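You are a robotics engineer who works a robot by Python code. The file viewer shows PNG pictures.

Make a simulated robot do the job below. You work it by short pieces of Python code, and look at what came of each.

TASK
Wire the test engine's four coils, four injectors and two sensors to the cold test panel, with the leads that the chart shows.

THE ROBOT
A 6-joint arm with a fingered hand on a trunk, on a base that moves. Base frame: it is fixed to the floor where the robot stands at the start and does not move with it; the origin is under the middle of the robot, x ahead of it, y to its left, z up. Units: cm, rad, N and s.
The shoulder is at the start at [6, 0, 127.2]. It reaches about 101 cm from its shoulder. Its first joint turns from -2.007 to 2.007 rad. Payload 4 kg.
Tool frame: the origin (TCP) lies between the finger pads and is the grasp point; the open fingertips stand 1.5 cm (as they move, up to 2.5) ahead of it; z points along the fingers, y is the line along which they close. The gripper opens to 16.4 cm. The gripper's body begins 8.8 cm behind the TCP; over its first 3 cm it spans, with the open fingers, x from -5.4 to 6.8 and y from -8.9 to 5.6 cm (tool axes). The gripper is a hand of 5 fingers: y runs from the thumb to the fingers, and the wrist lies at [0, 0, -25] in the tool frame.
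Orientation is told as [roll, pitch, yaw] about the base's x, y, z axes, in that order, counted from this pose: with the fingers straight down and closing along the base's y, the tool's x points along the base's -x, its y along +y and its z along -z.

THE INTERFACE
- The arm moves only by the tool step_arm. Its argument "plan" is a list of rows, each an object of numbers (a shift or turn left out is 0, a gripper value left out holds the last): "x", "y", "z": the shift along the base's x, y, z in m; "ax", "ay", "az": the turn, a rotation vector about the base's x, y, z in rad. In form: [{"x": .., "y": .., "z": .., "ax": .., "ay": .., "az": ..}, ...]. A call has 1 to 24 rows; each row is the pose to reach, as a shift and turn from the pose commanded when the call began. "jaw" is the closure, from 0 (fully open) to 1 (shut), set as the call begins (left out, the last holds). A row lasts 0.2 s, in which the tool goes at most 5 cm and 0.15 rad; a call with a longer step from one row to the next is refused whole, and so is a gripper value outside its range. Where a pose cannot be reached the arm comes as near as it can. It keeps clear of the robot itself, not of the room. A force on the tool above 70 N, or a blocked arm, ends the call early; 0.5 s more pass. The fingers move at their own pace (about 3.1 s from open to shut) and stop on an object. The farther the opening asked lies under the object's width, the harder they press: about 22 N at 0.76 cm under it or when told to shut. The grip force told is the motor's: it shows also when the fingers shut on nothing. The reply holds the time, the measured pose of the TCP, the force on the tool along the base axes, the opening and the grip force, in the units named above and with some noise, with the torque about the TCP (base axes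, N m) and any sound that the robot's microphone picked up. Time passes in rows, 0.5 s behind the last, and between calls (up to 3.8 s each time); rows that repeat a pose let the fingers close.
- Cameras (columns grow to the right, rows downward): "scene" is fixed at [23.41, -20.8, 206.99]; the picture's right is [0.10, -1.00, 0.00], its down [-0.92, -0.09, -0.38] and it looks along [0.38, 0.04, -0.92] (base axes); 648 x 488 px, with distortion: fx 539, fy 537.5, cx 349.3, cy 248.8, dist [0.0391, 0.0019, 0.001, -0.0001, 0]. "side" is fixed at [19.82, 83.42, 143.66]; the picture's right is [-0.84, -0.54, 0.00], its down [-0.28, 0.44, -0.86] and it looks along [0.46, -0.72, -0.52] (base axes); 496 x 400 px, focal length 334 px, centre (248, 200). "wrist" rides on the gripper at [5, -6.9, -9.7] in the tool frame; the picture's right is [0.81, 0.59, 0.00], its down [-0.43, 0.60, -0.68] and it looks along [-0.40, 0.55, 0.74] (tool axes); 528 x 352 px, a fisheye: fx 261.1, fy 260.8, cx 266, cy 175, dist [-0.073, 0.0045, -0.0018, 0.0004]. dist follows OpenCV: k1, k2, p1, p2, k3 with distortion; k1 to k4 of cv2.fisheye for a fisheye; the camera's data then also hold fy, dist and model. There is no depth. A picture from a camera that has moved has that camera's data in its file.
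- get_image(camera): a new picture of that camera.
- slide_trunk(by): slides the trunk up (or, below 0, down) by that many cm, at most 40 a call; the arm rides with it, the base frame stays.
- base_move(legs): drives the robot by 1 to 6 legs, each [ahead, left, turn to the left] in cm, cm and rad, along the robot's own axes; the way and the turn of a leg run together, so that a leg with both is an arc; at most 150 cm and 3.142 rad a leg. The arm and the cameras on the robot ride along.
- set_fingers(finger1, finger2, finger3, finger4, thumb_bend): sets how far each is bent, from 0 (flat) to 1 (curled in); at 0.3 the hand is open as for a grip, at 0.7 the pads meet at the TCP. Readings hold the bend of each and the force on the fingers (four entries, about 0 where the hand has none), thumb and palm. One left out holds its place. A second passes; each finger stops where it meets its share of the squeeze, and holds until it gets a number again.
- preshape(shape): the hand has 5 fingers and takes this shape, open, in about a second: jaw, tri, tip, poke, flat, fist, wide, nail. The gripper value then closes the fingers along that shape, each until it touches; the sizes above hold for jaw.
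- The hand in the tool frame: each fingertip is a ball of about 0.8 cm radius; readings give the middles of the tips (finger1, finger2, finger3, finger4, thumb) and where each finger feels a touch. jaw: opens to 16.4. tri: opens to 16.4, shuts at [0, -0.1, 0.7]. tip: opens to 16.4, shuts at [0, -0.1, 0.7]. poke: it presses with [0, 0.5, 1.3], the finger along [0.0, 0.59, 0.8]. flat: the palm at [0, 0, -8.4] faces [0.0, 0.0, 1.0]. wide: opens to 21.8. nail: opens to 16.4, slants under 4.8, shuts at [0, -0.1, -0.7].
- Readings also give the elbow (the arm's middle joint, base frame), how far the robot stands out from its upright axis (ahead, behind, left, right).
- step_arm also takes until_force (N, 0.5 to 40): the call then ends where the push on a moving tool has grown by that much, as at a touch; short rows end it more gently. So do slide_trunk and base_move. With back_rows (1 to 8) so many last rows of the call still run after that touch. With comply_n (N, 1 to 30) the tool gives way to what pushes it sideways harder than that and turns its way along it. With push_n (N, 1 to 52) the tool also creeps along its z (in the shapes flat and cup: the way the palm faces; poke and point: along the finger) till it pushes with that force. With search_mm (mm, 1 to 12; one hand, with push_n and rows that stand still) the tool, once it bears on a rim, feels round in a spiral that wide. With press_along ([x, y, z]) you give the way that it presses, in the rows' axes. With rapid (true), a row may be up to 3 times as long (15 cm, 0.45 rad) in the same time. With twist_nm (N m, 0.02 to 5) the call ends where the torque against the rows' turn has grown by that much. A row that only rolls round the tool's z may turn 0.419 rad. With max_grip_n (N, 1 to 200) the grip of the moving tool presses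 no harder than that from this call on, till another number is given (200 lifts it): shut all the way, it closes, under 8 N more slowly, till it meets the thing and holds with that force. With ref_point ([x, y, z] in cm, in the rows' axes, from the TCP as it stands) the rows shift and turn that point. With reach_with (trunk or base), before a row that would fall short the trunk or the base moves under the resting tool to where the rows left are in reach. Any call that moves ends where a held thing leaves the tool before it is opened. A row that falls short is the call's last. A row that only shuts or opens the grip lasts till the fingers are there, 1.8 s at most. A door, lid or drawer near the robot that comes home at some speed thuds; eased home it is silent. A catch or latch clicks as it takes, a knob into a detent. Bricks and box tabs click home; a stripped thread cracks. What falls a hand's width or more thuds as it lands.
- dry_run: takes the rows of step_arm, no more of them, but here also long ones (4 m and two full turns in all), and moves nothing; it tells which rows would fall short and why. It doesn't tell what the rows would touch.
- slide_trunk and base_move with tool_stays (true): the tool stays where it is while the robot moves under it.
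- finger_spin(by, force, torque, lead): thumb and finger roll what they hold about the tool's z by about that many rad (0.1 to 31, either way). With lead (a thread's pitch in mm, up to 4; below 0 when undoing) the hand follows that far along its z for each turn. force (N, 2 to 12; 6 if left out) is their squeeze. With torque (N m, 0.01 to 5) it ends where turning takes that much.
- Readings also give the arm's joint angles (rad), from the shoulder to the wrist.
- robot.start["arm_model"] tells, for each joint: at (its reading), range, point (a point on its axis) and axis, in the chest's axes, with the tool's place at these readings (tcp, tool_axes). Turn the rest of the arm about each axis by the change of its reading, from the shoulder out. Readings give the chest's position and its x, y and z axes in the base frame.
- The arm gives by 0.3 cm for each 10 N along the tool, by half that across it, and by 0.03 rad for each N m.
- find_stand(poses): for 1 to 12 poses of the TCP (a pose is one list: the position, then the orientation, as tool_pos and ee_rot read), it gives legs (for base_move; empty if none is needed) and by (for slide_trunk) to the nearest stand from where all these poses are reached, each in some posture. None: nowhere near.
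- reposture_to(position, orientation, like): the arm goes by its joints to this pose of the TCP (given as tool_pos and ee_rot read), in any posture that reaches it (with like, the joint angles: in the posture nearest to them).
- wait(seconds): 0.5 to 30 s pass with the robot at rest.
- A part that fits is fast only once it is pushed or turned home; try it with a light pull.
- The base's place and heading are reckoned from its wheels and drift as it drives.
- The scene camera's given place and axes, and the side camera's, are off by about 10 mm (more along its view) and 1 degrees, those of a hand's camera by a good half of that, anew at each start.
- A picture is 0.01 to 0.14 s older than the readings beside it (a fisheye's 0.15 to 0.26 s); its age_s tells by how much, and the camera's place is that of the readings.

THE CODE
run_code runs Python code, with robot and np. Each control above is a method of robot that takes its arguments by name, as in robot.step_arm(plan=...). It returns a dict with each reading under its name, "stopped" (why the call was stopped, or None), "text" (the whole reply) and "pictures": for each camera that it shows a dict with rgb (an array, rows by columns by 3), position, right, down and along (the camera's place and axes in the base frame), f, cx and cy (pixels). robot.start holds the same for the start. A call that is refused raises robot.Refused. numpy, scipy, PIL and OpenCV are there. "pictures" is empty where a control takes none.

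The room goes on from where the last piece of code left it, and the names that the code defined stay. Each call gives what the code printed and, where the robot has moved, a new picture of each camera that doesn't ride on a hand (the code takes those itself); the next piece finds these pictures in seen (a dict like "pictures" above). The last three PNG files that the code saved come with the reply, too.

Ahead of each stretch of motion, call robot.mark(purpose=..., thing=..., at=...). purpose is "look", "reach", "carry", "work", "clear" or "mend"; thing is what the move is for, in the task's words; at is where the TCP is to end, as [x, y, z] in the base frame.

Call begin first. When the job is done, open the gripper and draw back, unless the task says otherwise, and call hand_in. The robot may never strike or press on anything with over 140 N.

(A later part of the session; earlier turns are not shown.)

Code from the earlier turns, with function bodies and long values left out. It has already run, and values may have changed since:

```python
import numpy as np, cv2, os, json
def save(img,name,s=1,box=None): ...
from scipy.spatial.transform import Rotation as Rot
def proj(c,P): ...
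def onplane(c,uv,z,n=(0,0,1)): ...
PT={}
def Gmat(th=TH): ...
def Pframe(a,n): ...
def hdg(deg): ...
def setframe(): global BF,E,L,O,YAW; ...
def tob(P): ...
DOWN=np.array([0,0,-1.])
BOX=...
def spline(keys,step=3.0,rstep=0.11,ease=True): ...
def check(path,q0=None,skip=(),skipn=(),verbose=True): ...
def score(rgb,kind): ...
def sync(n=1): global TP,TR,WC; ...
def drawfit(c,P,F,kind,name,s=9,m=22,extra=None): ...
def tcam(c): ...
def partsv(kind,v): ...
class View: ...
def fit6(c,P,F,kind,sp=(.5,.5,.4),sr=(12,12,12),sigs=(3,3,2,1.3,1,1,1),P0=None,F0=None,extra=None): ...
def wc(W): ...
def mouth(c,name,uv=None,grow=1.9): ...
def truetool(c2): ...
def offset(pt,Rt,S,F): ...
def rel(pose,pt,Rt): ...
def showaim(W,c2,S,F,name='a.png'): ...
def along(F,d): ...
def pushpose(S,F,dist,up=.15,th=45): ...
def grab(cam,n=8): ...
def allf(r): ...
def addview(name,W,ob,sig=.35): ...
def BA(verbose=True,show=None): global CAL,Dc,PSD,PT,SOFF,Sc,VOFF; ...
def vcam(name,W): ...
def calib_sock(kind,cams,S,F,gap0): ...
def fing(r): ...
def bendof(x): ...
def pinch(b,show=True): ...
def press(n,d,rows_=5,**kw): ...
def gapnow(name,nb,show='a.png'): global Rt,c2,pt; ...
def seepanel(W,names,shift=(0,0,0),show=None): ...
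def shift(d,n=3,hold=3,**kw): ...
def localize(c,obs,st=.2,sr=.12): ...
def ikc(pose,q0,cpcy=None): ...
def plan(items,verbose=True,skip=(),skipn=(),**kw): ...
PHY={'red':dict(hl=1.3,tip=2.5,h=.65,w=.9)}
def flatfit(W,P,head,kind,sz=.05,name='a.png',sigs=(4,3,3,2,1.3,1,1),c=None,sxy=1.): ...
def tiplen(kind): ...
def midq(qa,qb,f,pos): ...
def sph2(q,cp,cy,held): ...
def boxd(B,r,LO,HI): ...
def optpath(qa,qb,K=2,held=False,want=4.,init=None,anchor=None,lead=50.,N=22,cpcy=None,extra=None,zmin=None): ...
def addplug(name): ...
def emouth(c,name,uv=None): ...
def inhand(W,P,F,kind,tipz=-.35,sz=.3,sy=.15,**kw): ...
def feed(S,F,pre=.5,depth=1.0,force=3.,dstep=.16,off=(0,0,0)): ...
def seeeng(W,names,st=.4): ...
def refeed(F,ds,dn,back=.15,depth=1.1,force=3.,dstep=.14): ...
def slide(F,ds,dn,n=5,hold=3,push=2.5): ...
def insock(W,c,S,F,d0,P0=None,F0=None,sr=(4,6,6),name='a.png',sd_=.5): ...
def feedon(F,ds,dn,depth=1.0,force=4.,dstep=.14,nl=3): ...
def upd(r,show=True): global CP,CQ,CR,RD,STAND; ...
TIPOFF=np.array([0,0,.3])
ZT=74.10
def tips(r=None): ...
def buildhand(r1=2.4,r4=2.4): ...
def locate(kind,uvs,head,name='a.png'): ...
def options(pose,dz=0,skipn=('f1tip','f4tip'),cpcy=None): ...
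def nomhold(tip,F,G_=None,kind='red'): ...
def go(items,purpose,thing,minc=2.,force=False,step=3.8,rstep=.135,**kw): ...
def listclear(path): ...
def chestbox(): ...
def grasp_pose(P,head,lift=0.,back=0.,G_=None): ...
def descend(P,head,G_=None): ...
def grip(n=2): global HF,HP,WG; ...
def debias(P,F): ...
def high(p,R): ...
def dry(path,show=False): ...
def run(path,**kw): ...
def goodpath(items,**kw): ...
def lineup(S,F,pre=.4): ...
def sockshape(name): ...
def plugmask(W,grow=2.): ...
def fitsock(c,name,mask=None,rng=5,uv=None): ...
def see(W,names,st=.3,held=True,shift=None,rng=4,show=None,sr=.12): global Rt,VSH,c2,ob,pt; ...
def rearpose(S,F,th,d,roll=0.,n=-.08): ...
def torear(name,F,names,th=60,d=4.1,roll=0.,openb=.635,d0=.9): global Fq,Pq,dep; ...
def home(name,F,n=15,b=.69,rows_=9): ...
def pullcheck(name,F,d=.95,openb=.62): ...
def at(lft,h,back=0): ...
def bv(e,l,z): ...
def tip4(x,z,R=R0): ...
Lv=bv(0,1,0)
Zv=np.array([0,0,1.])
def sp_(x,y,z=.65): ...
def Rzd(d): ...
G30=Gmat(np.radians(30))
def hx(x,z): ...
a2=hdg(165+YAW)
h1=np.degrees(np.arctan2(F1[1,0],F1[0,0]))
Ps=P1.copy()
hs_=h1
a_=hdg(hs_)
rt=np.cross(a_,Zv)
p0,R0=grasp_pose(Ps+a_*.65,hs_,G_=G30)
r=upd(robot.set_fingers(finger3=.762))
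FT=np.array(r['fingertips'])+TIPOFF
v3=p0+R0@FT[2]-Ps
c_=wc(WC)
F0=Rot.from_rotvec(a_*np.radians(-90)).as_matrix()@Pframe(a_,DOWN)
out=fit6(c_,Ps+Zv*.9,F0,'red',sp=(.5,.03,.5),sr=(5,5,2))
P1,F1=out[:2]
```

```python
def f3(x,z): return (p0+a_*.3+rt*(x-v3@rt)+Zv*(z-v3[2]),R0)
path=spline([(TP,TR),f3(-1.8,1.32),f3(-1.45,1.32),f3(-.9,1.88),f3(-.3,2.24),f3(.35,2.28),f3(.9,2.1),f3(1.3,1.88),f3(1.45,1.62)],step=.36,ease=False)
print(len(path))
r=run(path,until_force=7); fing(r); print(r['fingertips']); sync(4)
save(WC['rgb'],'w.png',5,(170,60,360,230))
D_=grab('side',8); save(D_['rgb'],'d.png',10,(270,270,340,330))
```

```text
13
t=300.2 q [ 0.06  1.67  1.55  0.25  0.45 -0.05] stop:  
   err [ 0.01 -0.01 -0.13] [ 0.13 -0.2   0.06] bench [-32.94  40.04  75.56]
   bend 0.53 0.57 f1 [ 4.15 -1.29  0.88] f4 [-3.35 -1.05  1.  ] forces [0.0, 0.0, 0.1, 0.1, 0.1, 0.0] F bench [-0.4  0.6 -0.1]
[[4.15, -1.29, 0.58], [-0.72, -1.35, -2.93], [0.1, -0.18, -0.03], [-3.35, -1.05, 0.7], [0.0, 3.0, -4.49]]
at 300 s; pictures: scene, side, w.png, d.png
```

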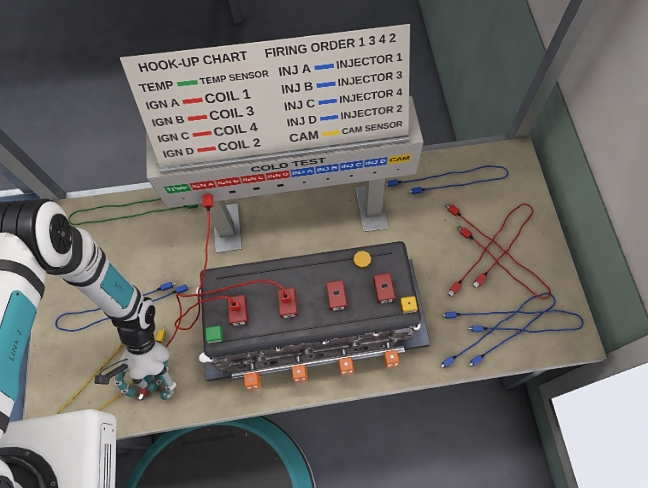

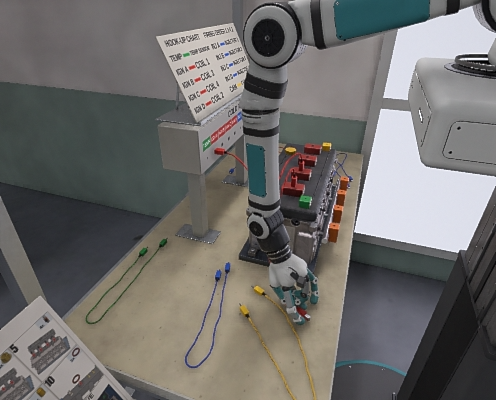

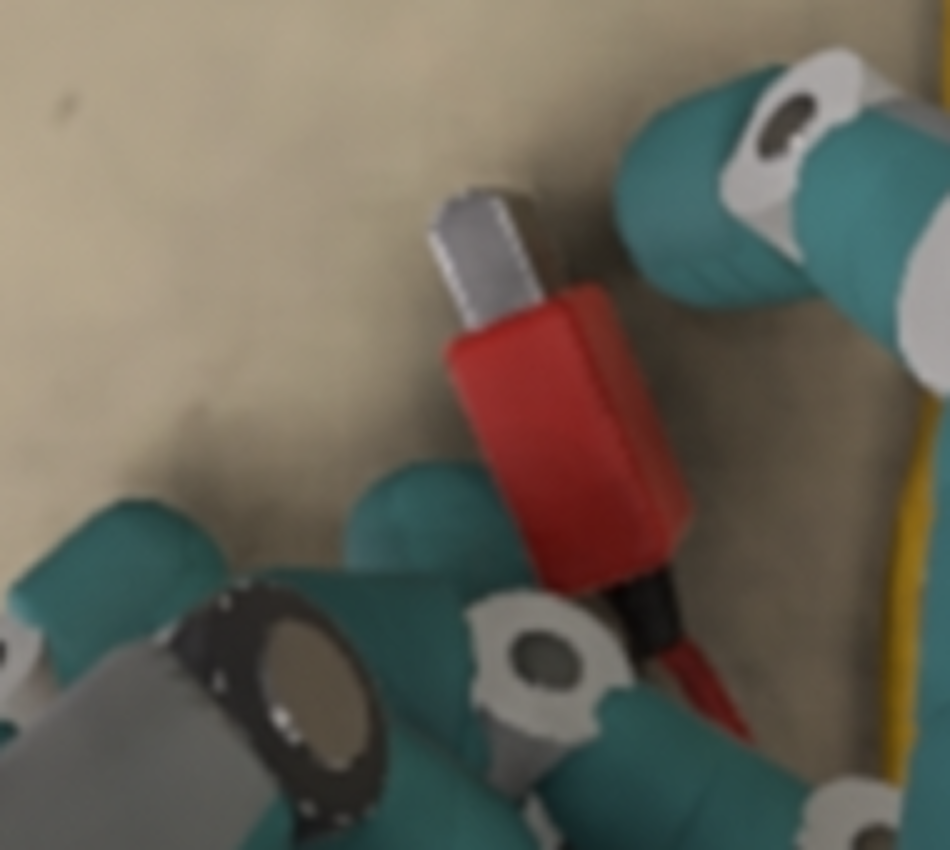

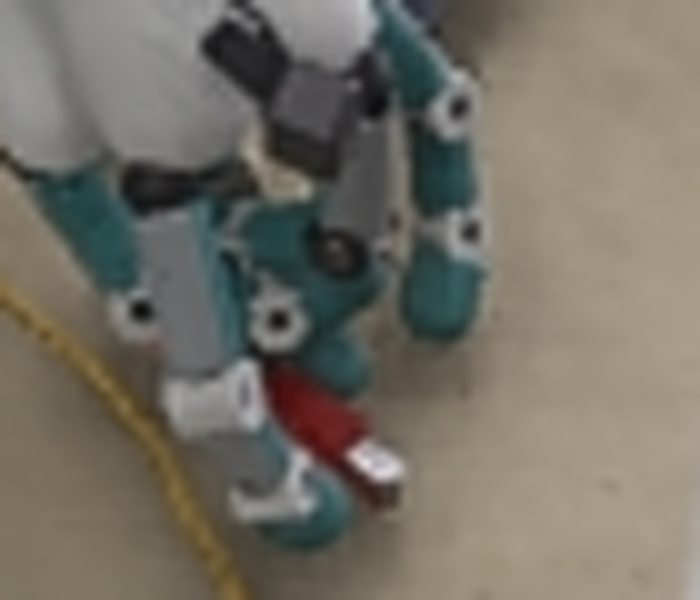

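```python
for k,v in BOX.items(): print(k,v)
S=PT['IGND']
for th in (30,35,42):
    F=Pframe(E,-Lv); pose=nomhold(S+E*.9,F,G_=Gmat(np.radians(th)))
    for dz in (-20,-26,-32,-38):
        print('th',th,'dz',dz); options(pose,dz)
```

```text
table ([-42.7, -69, 70], [22, 69, 74.1])
engine ([-31.5, -23.4, 74.35], [-12, 23.4, np.float64(93.9097773119966)])
ebase ([-33.2, -27.3, 74.35], [-10.4, 27.3, 76.05])
elugs ([-31.5, -25, 74.35], [-11.5, 25, 91])
panel ([0, -27.6, np.float64(101.68963879592455)], [13.6, 27.6, np.float64(115.28963879592455)])
postL ([4.2, 17.7, 74.35], [9, 22, 102])
postR ([4.2, -22, 74.35], [9, -17.7, 102])
ch1 ([1.3, -25, 115], [8, 25, 121])
ch2 ([4, -25, 121], [10, 25, 128])
ch3 ([7, -25, 128], [12, 25, 135.5])
oil ([-17.8, -14.9, 93], [-13.7, -10.8, np.float64(95.4097773119966)])
wall ([-200, -90, 0], [100, -72, 250])
frameL ([17, 62, 74.35], [23, 69, 220])
frameR ([17, -69, 74.35], [23, -62, 220])
board ([-3, 69, 74.35], [25, 110, 83])
rail ([-35, -20, 74.35], [-31, 20, 84])
c1 ([np.float64(-27.034345705600234), np.float64(13.421470159655838), 93], [np.float64(-20.434345705600233), np.float64(17.221470159655837), np.float64(96.5097773119966)])
c2 ([np.float64(-27.022072876517996), np.float64(2.790483141204844), 93], [np.float64(-20.422072876517994), np.float64(6.590483141204844), np.float64(96.508011097945)])
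c3 ([np.float64(-27.00552666272931), np.float64(-7.835449900474906), 93], [np.float64(-20.405526662729308), np.float64(-4.035449900474907), np.float64(96.50596760697383)])
c4 ([np.float64(-26.99704197945738), np.float64(-18.44209102153548), 93], [np.float64(-20.397041979457377), np.float64(-14.64209102153548), np.float64(96.50669410245486)])
temp ([np.float64(-29.4065778742217), np.float64(19.07119349545001), 93], [np.float64(-26.206577874221697), np.float64(22.271193495450014), np.float64(96.1573600012068)])
cam ([np.float64(-29.422131614302025), np.float64(-22.643724525280867), 93], [np.float64(-26.22213161430202), np.float64(-19.443724525280864), np.float64(96.15311893122968)])
i1 ([np.float64(-37.98101658127341), np.float64(13.821973650448681), 79], [np.float64(-34.98101658127341), np.float64(16.821973650448683), np.float64(85.41544479697343)])
i2 ([np.float64(-37.967445576812175), np.float64(3.1948878347973286), 79], [np.float64(-34.967445576812175), np.float64(6.194887834797329), np.float64(85.41064065622636)])
i3 ([np.float64(-37.95109505347578), np.float64(-7.434387443948893), 79], [np.float64(-34.95109505347578), np.float64(-4.434387443948893), np.float64(85.41069589455539)])
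i4 ([np.float64(-37.93977024804745), np.float64(-18.038114443264366), 79], [np.float64(-34.93977024804745), np.float64(-15.038114443264366), np.float64(85.41232836536358)])
board2 ([4, 69, 74.35], [25, 110, 97])
PIGNA ([-6, np.float64(17.109069792617756), np.float64(103.51410551046898)], [0, np.float64(18.909069792617753), np.float64(105.71410551046898)])
CIGNA ([-9, np.float64(17.509069792617755), 90], [-6, np.float64(18.509069792617755), np.float64(104.51410551046898)])
Pc1 ([np.float64(-24.038264887303782), np.float64(14.371490125085048), np.float64(96.52631127504593)], [np.float64(-22.238264887303785), np.float64(16.171490125085047), np.float64(102.52631127504593)])
loop1 ([-23, 19, 80], [-7, 27, 101])
Pc2 ([np.float64(-24.03576345981305), np.float64(3.777624399196101), np.float64(96.52680804489457)], [np.float64(-22.235763459813054), np.float64(5.577624399196101), np.float64(102.52680804489457)])
loop2 ([-22, 5, 93], [-17, 27, 103])
chest ([np.float64(-82.52807535215226), np.float64(23.898927886611055), np.float64(125.03)], [np.float64(-49.528075352152264), np.float64(53.898927886611055), np.float64(133.03)])
th 30 dz -20
   [ 0.32  0.92  2.    0.74 -1.4   1.42] m 0.01 [(-2.9, 'loop2', 'wrist'), (-1.1, 'CIGNA', 'flange')]
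   [ 0.32  0.92  2.   -2.4   1.4  -1.72] m 0.01 [(-2.9, 'loop2', 'wrist'), (-1.1, 'CIGNA', 'flange')]
th 30 dz -26
   [ 0.32  0.75  2.08  0.75 -1.34  1.36] m 0.08 [(-3.0, 'loop2', 'wrist'), (-1.1, 'CIGNA', 'flange')]
   [ 0.32  0.75  2.08 -2.39  1.34 -1.78] m 0.08 [(-3.0, 'loop2', 'wrist'), (-1.1, 'CIGNA', 'flange')]
th 30 dz -32
   [ 0.32  0.59  2.13  0.77 -1.26  1.28] m 0.16 [(-3.1, 'loop2', 'wrist'), (-1.1, 'CIGNA', 'flange')]
   [ 0.32  0.59  2.13 -2.37  1.26 -1.86] m 0.16 [(-3.1, 'loop2', 'wrist'), (-1.1, 'CIGNA', 'flange')]
th 30 dz -38
   [ 0.32  0.44  2.15  0.81 -1.17  1.18] m 0.25 [(-3.3, 'loop2', 'wrist'), (-1.3, 'loop1', 'wrist')]
   [ 0.32  0.44  2.15 -2.34  1.17 -1.96] m 0.25 [(-3.3, 'loop2', 'wrist'), (-1.3, 'loop1', 'wrist')]
th 35 dz -20
   [ 0.36  0.91  2.04  0.6  -1.41  1.46] m 0.00 [(-2.9, 'loop2', 'wrist'), (-0.9, 'loop1', 'wrist')]
   [ 0.36  0.91  2.04 -2.54  1.41 -1.68] m 0.00 [(-2.9, 'loop2', 'wrist'), (-0.9, 'loop1', 'wrist')]
th 35 dz -26
   [ 0.36  0.74  2.12  0.62 -1.34  1.41] m 0.08 [(-2.9, 'loop2', 'wrist'), (-0.9, 'loop1', 'wrist')]
   [ 0.36  0.74  2.12 -2.53  1.34 -1.73] m 0.08 [(-2.9, 'loop2', 'wrist'), (-0.9, 'loop1', 'wrist')]
th 35 dz -32
   [ 0.36  0.57  2.17  0.63 -1.24  1.34] m 0.17 [(-3.0, 'loop2', 'wrist'), (-1.0, 'loop1', 'wrist')]
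   [ 0.36  0.57  2.17 -2.51  1.24 -1.8 ] m 0.17 [(-3.0, 'loop2', 'wrist'), (-1.0, 'loop1', 'wrist')]
th 35 dz -38
   [ 0.36  0.42  2.19  0.67 -1.14  1.25] m 0.28 [(-3.2, 'loop2', 'wrist'), (-1.2, 'loop1', 'wrist')]
   [ 0.36  0.42  2.19 -2.47  1.14 -1.89] m 0.28 [(-3.2, 'loop2', 'wrist'), (-1.2, 'loop1', 'wrist')]
th 42 dz -20
   [ 0.43  0.89  2.09 -2.73  1.42 -1.64] m -0.01 [(-2.8, 'loop2', 'wrist'), (-0.8, 'loop1', 'wrist')]
   [ 0.43  0.89  2.09  0.41 -1.42  1.51] m -0.01 [(-2.8, 'loop2', 'wrist'), (-0.8, 'loop1', 'wrist')]
th 42 dz -26
   [ 0.43  0.72  2.16 -2.72  1.33 -1.67] m 0.08 [(-2.8, 'loop2', 'wrist'), (-0.8, 'loop1', 'wrist')]
   [ 0.43  0.72  2.16  0.42 -1.33  1.47] m 0.08 [(-2.8, 'loop2', 'wrist'), (-0.8, 'loop1', 'wrist')]
th 42 dz -32
   [ 0.43  0.55  2.21 -2.71  1.23 -1.73] m 0.15 [(-2.9, 'loop2', 'wrist'), (-0.9, 'loop1', 'wrist')]
   [ 0.43  0.55  2.21  0.43 -1.23  1.42] m 0.19 [(-2.9, 'loop2', 'wrist'), (-0.9, 'loop1', 'wrist')]
th 42 dz -38
   [ 0.43  0.39  2.24 -2.68  1.1  -1.79] m 0.18 [(-3.0, 'loop2', 'wrist'), (-1.0, 'loop1', 'wrist')]
   [ 0.43  0.39  2.24  0.46 -1.1   1.35] m 0.31 [(-3.0, 'loop2', 'wrist'), (-1.0, 'loop1', 'wrist')]
at 300 s; pictures: none, as the robot has not moved
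```

```python
PHY['redS']={'hl':1.3,'tip':2.65,'h':.9,'w':.65}
robot.mark(purpose='reach',thing='red plug of coil 2 lead',at=(TP+rt*1.5).round(1).tolist())
r=upd(robot.set_fingers(finger3=1.0)); print(r['fingertips'],r['bend']); sync(6)
c_=wc(WC); a2=hdg(158+YAW)
P0=Ps+Zv*.9+rt*3.0
o=flatfit(WC,P0,158+YAW,'redS'); print(o)
save(WC['rgb'],'w.png',2)
```

```text
t=301.3 q [ 0.06  1.67  1.55  0.25  0.45 -0.05] stop:  
[[4.15, -1.29, 0.58], [-0.61, -1.57, -2.88], [0.47, -0.93, -0.91], [-3.35, -1.05, 0.7], [-0.01, 2.98, -4.59]] [0.53, 0.9, 0.81, 0.57, 1.0]
Traceback (most recent call last):
  File "code183", line 7, in <module>
    o=flatfit(WC,P0,158+YAW,'redS'); print(o)
  File "code95", line 7, in flatfit
    vw.prep(*pose(x),sig); x,sd,cost=gn(lambda y:np.r_[vw.res(*pose(y)),(y-x0)/sg],x,[.004]*3+[.1,.05,.05],2)
    ~~~~~~~^^^^^^^^^^^^^^
  File "code48", line 40, in prep
    mb=ok&(sd>1.7+sig*.7)&(score(win,kind)<.9 if sig>1.1 else True); bg=nc(mb,1.8); okb=gaussian_filter(mb*1.,1.8)>1e-3; I=nc(ok,sb)
                           ^^^^^^^^^^^^^^^^^^
TypeError: '<' not supported between instances of 'NoneType' and 'float'
at 301 s; pictures: scene, side
```

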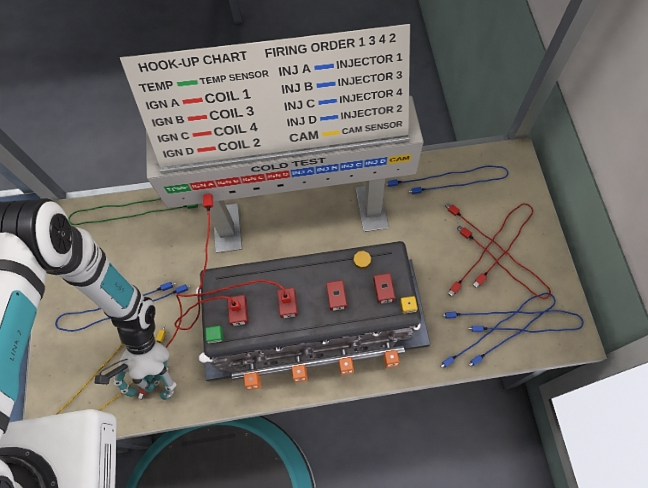

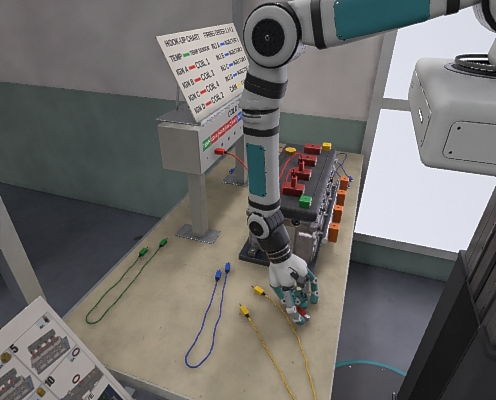

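```python
_score=score
def score(rgb,kind): return _score(rgb,'red' if kind=='redS' else kind)
o=flatfit(WC,P0,158+YAW,'redS'); PP,PH=o[:2]
g=grasp_pose(PP,PH,3.6,1.0)
path=spline([(TP,TR),(TP+Zv*1.8+rt*.1,TR),g],step=1.5); check(path)
r=run(path)
r=upd(robot.set_fingers(finger2=.68,finger3=.68)); print(r['fingertips'],r['bend'])
r=upd(robot.set_fingers(finger2=1.0,finger3=1.0)); print(r['fingertips'],r['bend'])
pinch(.62); print(RD['fingertips'],RD['bend']); sync(6); save(WC['rgb'],'w.png',2)
```

```text
flat: bench [-32.49  41.7   75.1 ] head 169.6 (bench 155.9) moved [ 0.59 -0.    0.1  -2.08] sd [0.01 0.01 0.03 0.19] cost 36
rows 5 margin 0.78 dq 0.08 q end [0.1  1.61 1.51 0.31 0.63 0.01] min clear [(0.9, 'table', 'f4tip', 0), (1.7, 'loop1', 'wrist', 4)] end (1.7, 'loop1', 'wrist', 4)
t=302.8 q [0.1  1.6  1.52 0.31 0.63 0.01] stop:  
   err [-0.03  0.08  0.28] [0.12 0.07 0.25] bench [-30.13  40.73  79.36]
t=304.1 q [0.1  1.6  1.52 0.31 0.63 0.01] stop:  
[[4.15, -1.29, 0.58], [0.0, 0.05, -0.63], [-0.69, 0.87, 0.58], [-3.35, -1.05, 0.7], [-0.01, 2.81, -4.09]] [0.53, 0.76, 0.68, 0.57, 1.0]
t=305.4 q [0.1  1.6  1.52 0.31 0.63 0.01] stop:  
[[4.15, -1.29, 0.58], [-0.67, -1.18, -2.34], [0.24, -0.57, -0.65], [-3.35, -1.05, 0.7], [0.03, 2.81, -4.13]] [0.53, 0.87, 0.79, 0.57, 1.0]
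t=306.7 q [0.1  1.6  1.52 0.31 0.63 0.01] stop:  
   bend 0.62 0.62 f1 [ 2.34 -0.84  1.04] f4 [-2.43 -0.85  1.06] forces [0.1, 0.0, 0.0, 0.0, 0.0, 0.0] F bench [0.  0.1 0.2]
[[2.34, -0.84, 0.74], [-0.68, -1.18, -2.78], [0.33, -0.97, -1.0], [-2.43, -0.85, 0.76], [-0.01, 2.94, -4.54]] [0.62, 0.9, 0.81, 0.62, 1.0]
at 307 s; pictures: scene, side, a.png, w.png
```

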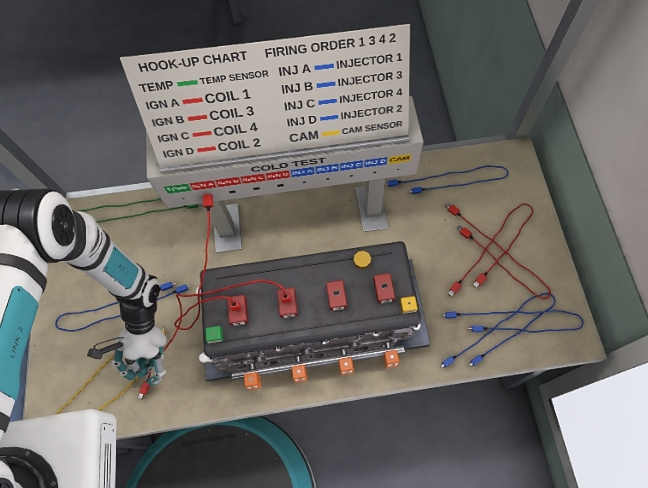

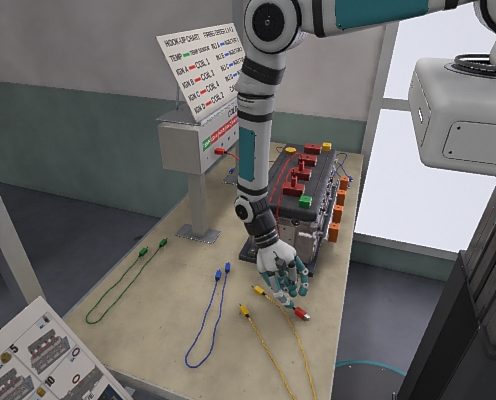

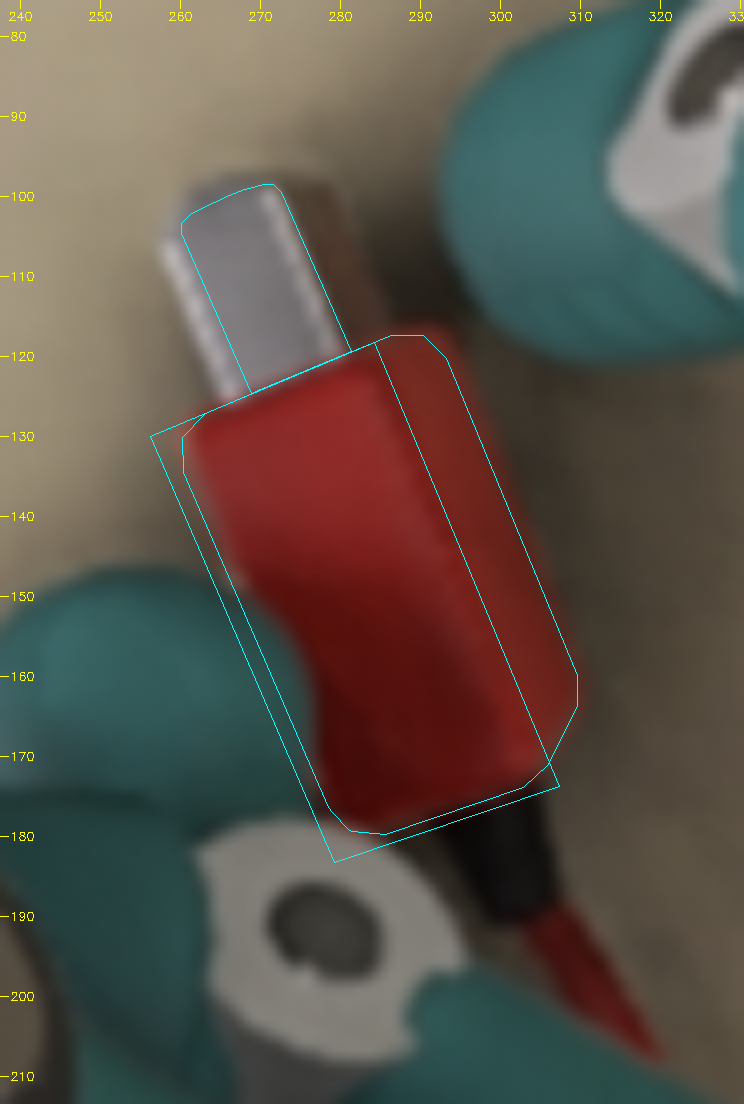

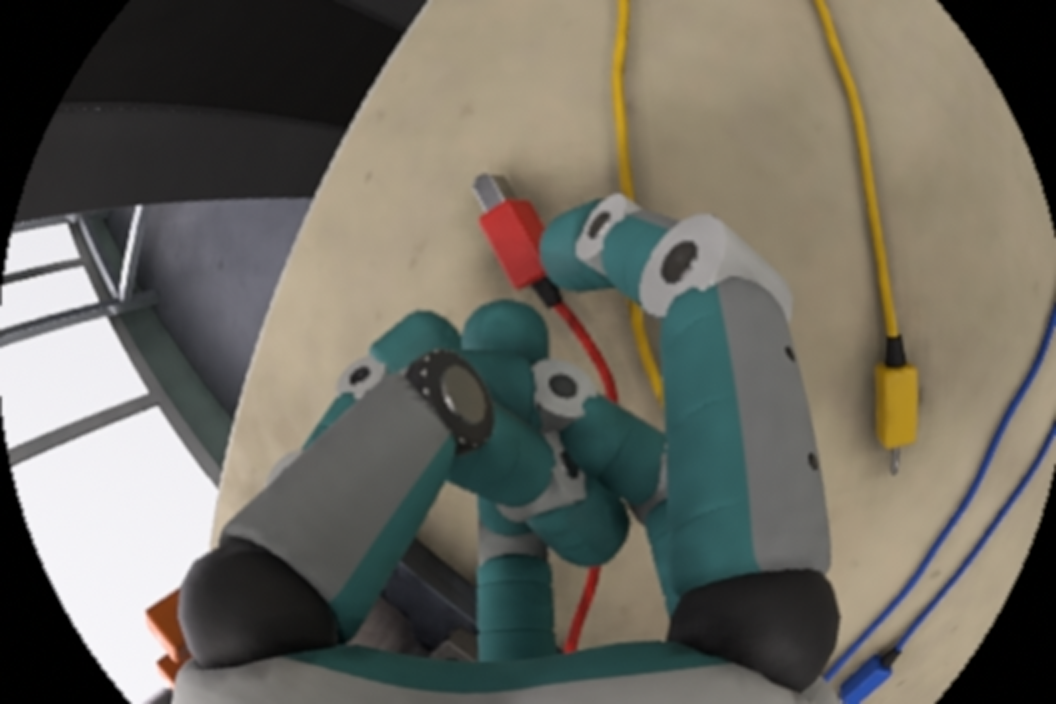

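```python
r=upd(robot.set_fingers(finger2=.69,finger3=.69)); r=upd(robot.wait(seconds=.8)); print(r['fingertips'],r['bend'])
if abs(r['bend'][1]-r['bend'][2])<.015:
    r=upd(robot.set_fingers(finger2=1.0,finger3=1.0)); r=upd(robot.wait(seconds=.8)); print(r['fingertips'],r['bend'])
sync(6); save(WC['rgb'],'w.png',2)
```

```text
t=308.0 q [0.1  1.6  1.52 0.31 0.63 0.01] stop:  
t=308.8 q [0.1  1.6  1.52 0.31 0.63 0.01] stop:  
[[2.3, -0.78, 0.71], [0.21, 0.19, 0.09], [-0.71, 1.06, 0.83], [-2.43, -0.85, 0.76], [-0.03, 2.82, -4.09]] [0.62, 0.74, 0.67, 0.62, 1.0]
at 309 s; pictures: scene, side, w.png
```

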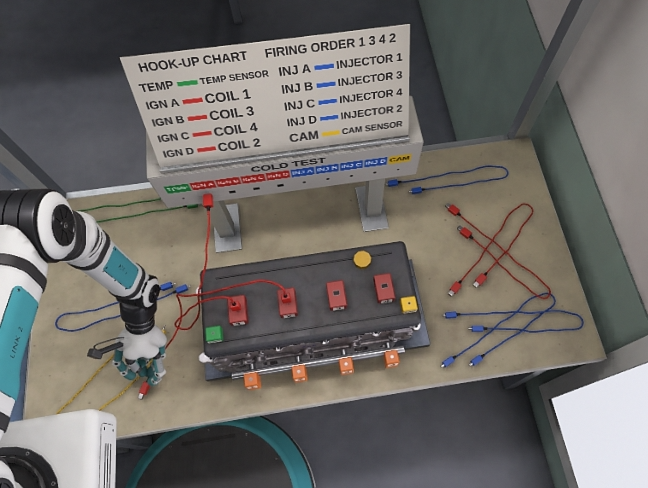

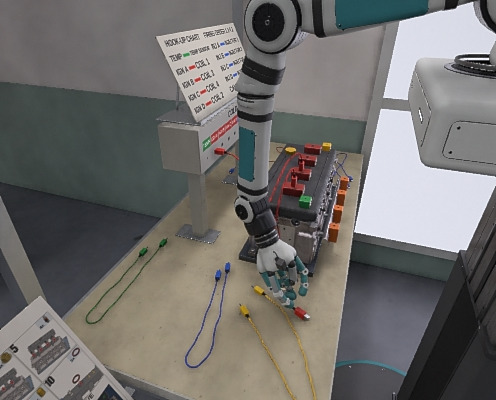

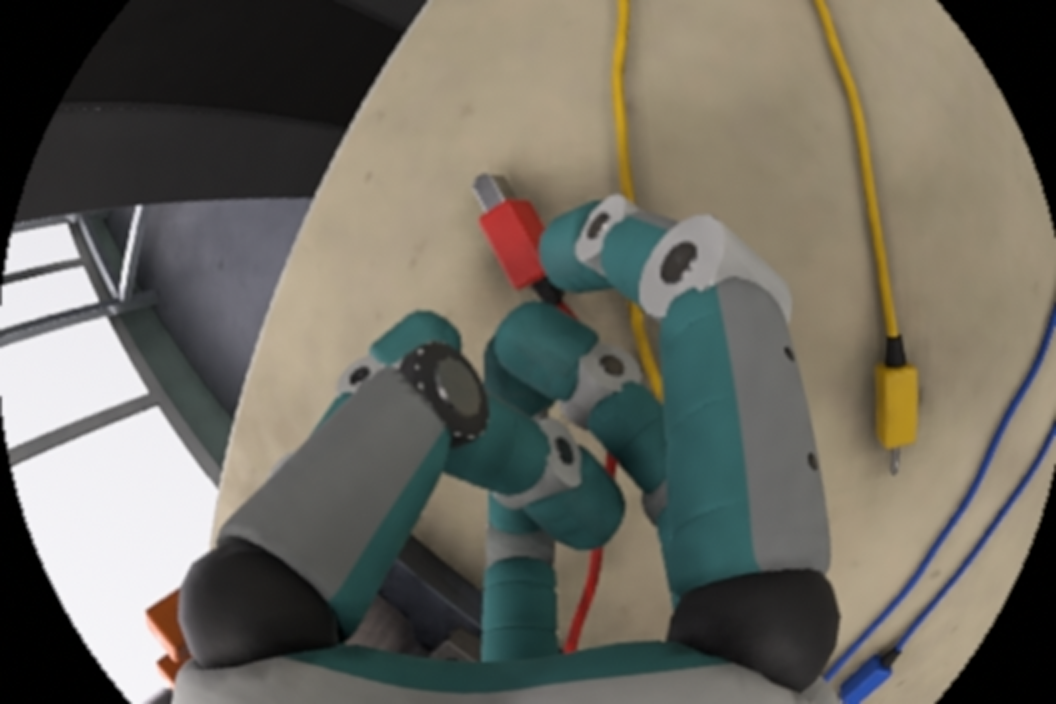

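```python
r=upd(robot.set_fingers(finger2=.62,finger3=.62)); print(r['fingertips'],r['bend'])
if abs(r['bend'][1]-r['bend'][2])<.015:
    r=upd(robot.set_fingers(finger2=1.0,finger3=1.0)); print(r['fingertips'],r['bend']); r=upd(robot.wait(seconds=1.0)); print(r['fingertips'],r['bend'])
sync(6); save(WC['rgb'],'w.png',2)
```

```text
t=309.9 q [0.1  1.6  1.52 0.31 0.63 0.01] stop:  
[[2.3, -0.78, 0.71], [1.48, 1.93, 0.7], [-1.38, 1.98, 0.65], [-2.43, -0.85, 0.76], [-0.03, 2.82, -4.09]] [0.62, 0.62, 0.62, 0.62, 1.0]
t=311.2 q [0.1  1.6  1.52 0.31 0.63 0.01] stop:  
[[2.3, -0.78, 0.71], [0.44, -0.32, -0.6], [-0.57, -0.2, -0.57], [-2.43, -0.85, 0.76], [-0.04, 2.81, -4.11]] [0.62, 0.77, 0.76, 0.62, 1.0]
t=312.2 q [0.1  1.6  1.52 0.31 0.63 0.01] stop:  
[[2.3, -0.78, 0.71], [0.52, -0.79, -1.19], [-0.62, -0.63, -1.06], [-2.43, -0.85, 0.76], [-0.04, 2.81, -4.11]] [0.62, 0.8, 0.79, 0.62, 1.0]
at 312 s; pictures: scene, side, w.png
```

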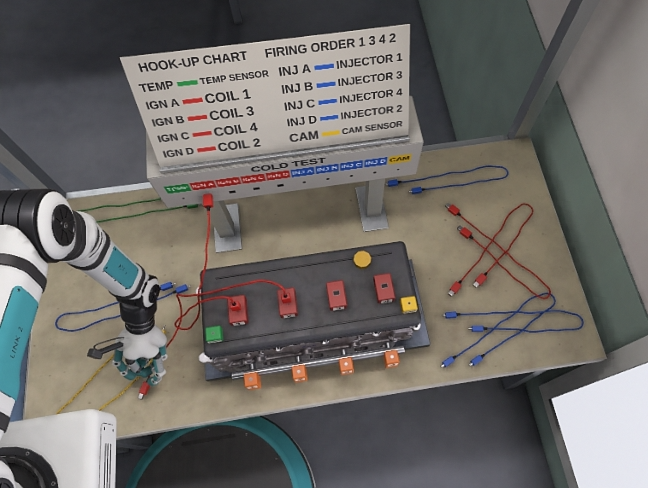

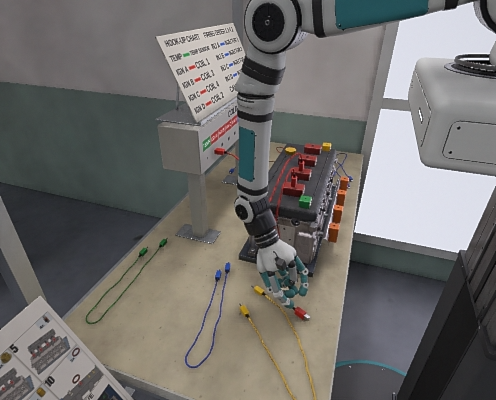

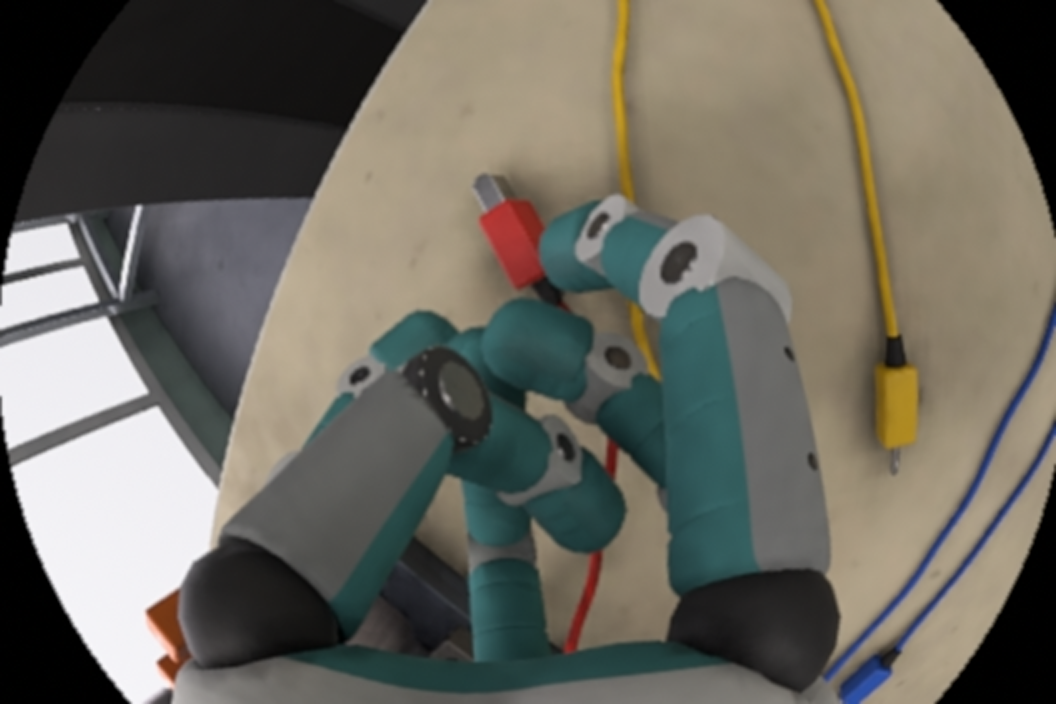

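```python
r=upd(robot.set_fingers(finger1=.63,finger4=.63,finger2=1.0,finger3=1.0)); print(r['fingertips'],r['bend']); sync(6)
KIND='redS'
o=flatfit(WC,PP,PH,'redS'); PP,PH=o[:2]
save(WC['rgb'],'w.png',2)
for uv in [(312,75),(316,150),(322,180)]: print(tob(onplane(wc(WC),uv,ZT+.2)).round(1))
```

```text
t=313.5 q [0.1  1.6  1.52 0.31 0.63 0.01] stop:  
[[2.15, -0.71, 0.74], [0.49, -0.9, -1.58], [-0.45, -0.91, -1.49], [-2.12, -0.68, 0.67], [-0.04, 2.81, -4.11]] [0.63, 0.82, 0.81, 0.63, 1.0]
flat: bench [-32.54  41.71  75.05] head 169.5 (bench 155.7) moved [-0.05 -0.    0.05 -0.18] sd [0.02 0.02 0.04 0.38] cost 30
[-31.6  46.3  74.3]
[-28.4  42.3  74.3]
[-26.9  40.9  74.3]
at 313 s; pictures: scene, side, a.png, w.png
```

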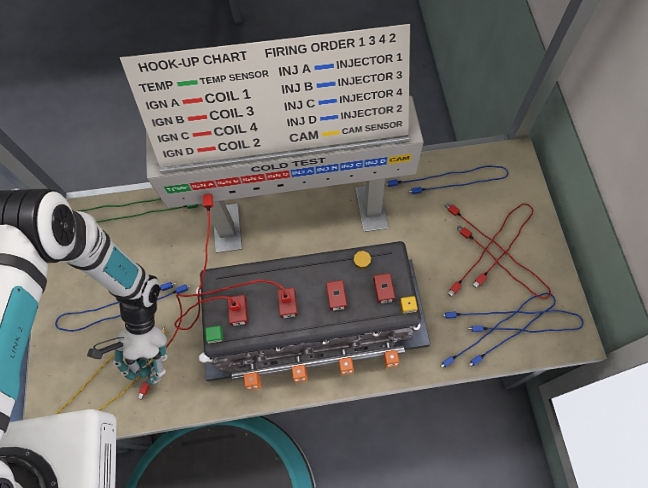

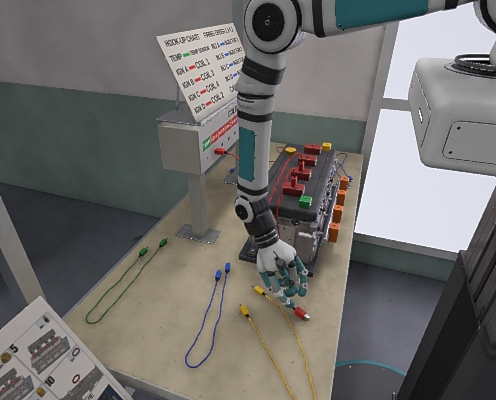

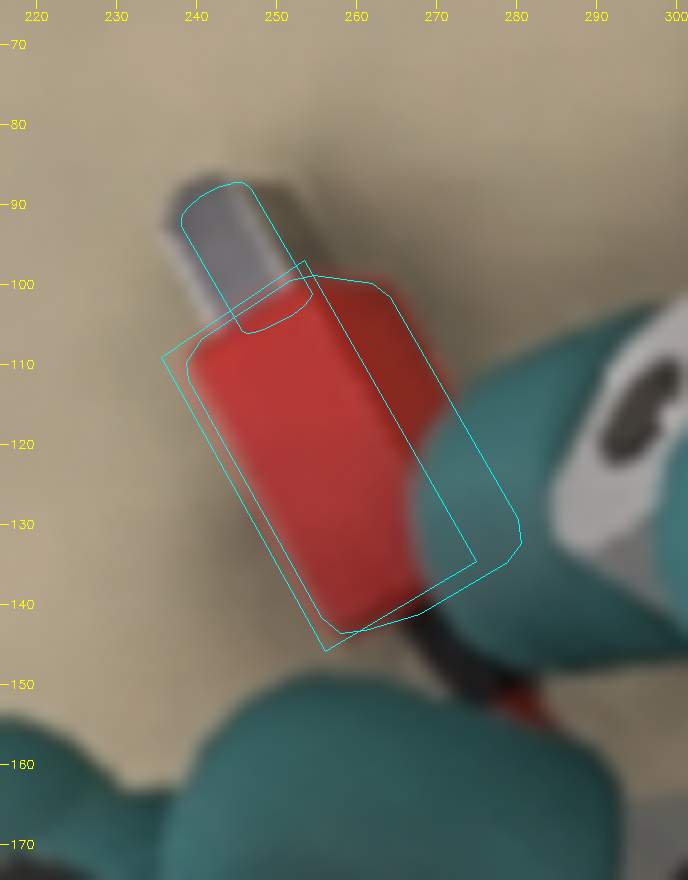

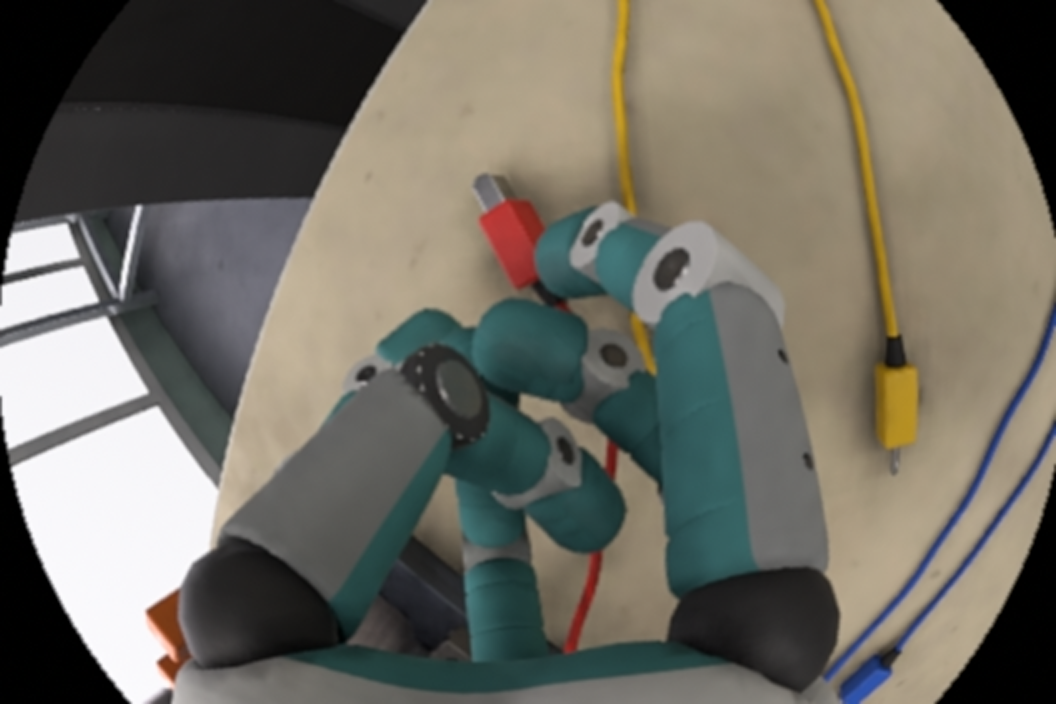

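```python
_partsv=partsv
def partsv(kind,v): return _partsv('red' if kind=='redS' else kind,v)
o=flatfit(WC,PP,PH,'redS'); PP,PH=o[:2]
robot.mark(purpose='reach',thing='red plug of coil 2 lead',at=grasp_pose(PP,PH)[0].round(1).tolist())
XG=-.6
PP,PH,o_,h_=descend(PP,PH); print(RD['fingertips'],RD['bend'])
```

```text
flat: bench [-32.53  41.72  75.04] head 167.9 (bench 154.2) moved [ 0.01  0.02  0.04 -1.53] sd [0.02 0.02 0.04 0.32] cost 29
t=315.0 q [ 0.1   1.71  1.43  0.35  0.61 -0.  ] stop:  
   err [-0.03 -0.15 -0.23] [ 0.09 -0.11 -0.21] bench [-31.21  40.92  75.25]
   bend 0.63 0.63 f1 [ 2.15 -0.71  1.04] f4 [-2.12 -0.68  0.97] forces [0.0, 0.1, 0.1, 0.0, 0.0, 0.1] F bench [ 0.2 -0.1  0. ]
flat: bench [-32.44  41.66  75.09] head 168.3 (bench 154.6) moved [ 0.1  -0.04  0.09  0.35] sd [0.02 0.02 0.04 0.36] cost 37
   tips in plug frame [[-0.28, 2.02, 0.28], [-0.3, -2.25, 0.25]] over bench [0.71 0.74]
[[2.15, -0.71, 0.74], [0.51, -1.15, -1.93], [-0.45, -1.15, -1.93], [-2.12, -0.68, 0.67], [-0.04, 2.81, -4.11]] [0.63, 0.83, 0.83, 0.63, 1.0]
at 315 s; pictures: scene, side, a.png
```

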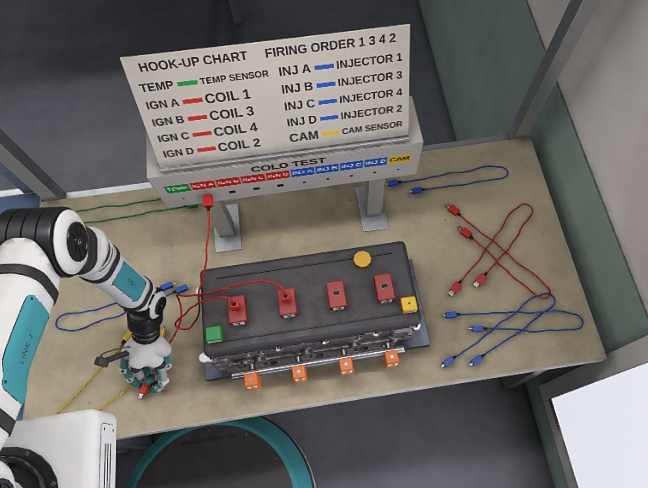

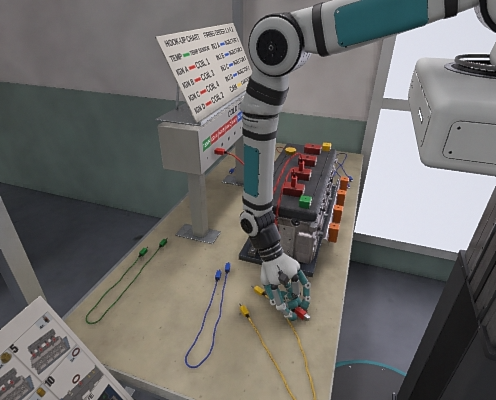

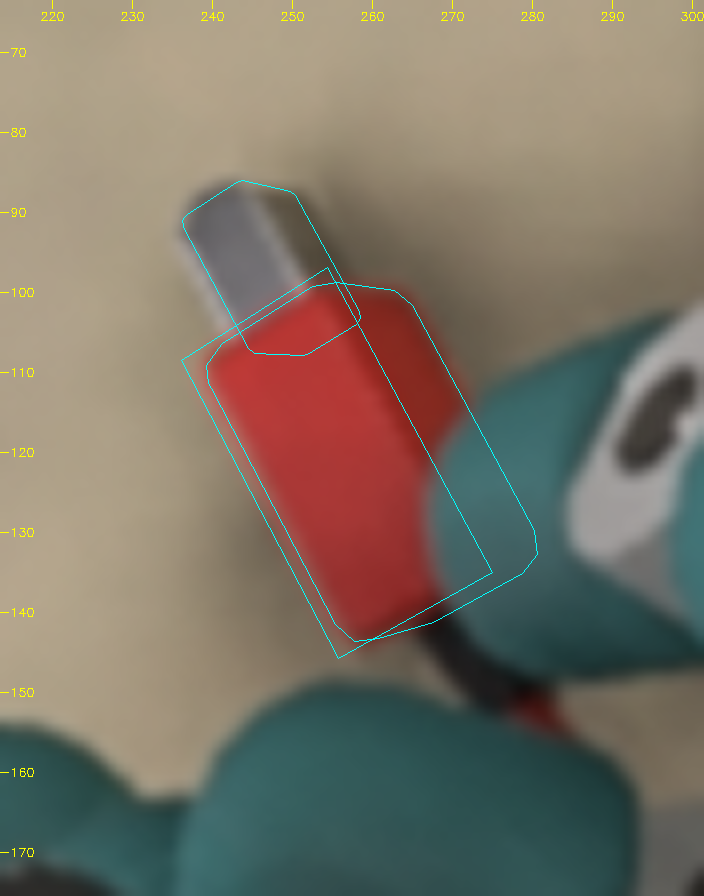

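```python
r=shift(Zv*.28+hdg(PH)*.15,n=1,hold=1)
sync(4); o=flatfit(WC,PP,PH,'redS',name=None) if False else flatfit(WC,PP,PH,'redS'); PP,PH=o[:2]; WS0=WC
pinch(.78); pinch(.9); sync(8); WG=WC
t_=tips(); tw=(TR@t_.T).T+TP; print('tips over bench',tw[:,2]-ZT)
Pt=TR.T@(PP-TP); Ft=TR.T@Pframe(hdg(PH),DOWN)
print('plug in tool before pinch',Pt, 'tips in its frame',((t_-Pt)@Ft).round(2))
HPf,HFf=inhand(WC,Pt,Ft,'redS',tipz=float((((t_-Pt)@Ft)[:,2]).mean()),sz=.12,sr=(3,2,6))[:2]
drawfit(tcam(WC),HPf,HFf,'redS','a.png',8)
print(HPf,HFf)
```

```text
t=316.0 q [ 0.1   1.7   1.44  0.35  0.61 -0.01] stop:  
   bend 0.63 0.63 f1 [ 2.15 -0.71  1.04] f4 [-2.12 -0.68  0.97] forces [0.1, 0.0, 0.1, 0.0, 0.0, 0.0] F bench [ 0.4 -0.4  0. ]
   bench [-31.38  41.    75.54]
flat: bench [-32.5   41.65  75.07] head 168.6 (bench 154.9) moved [-0.05 -0.02  0.07  0.36] sd [0.02 0.02 0.04 0.45] cost 36
t=317.3 q [ 0.1   1.7   1.44  0.35  0.61 -0.  ] stop:  ['touch: [[0.56, -0.18, 0.41], -, -, [-0.76, -0.29, 0.39], -]']
   bend 0.7 0.68 f1 [ 1.24 -0.22  0.68] f4 [-1.26 -0.3   0.82] forces [6.6, 0.1, 0.0, 6.6, 0.0, 0.0] F bench [-0.1 -0.2  0.1]
t=318.2 q [ 0.1   1.7   1.44  0.35  0.61 -0.01] stop:  ['touch: [[0.64, -0.15, 0.37], -, -, [-0.83, -0.24, 0.36], -]']
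   bend 0.7 0.69 f1 [ 1.15 -0.11  0.67] f4 [-1.4  -0.25  0.63] forces [7.2, 0.0, 0.0, 7.3, 0.0, 0.0] F bench [-0.  -0.2  0.3]
tips over bench [0.95 1.07]
plug in tool before pinch [ 0.09 -0.79  1.12] tips in its frame [[-0.83  1.05  0.02]
 [-0.7  -1.5  -0.1 ]]
in hand: shift [-0.03  0.01 -0.01] roll,pitch,yaw [-2.3  1.2  2.7] sd [0.02, 0.04, 0.08, 1.02, 0.94, 0.77] cost 41 co [-0.65, 0.0] tips [[-0.39, 1.16, -0.03], [-0.41, -1.38, -0.24]]
[ 0.01 -0.43  0.98] [[ 0.05  1.    0.04]
 [-0.83  0.02  0.56]
 [ 0.56 -0.06  0.83]]
at 318 s; pictures: scene, side, a.png
```

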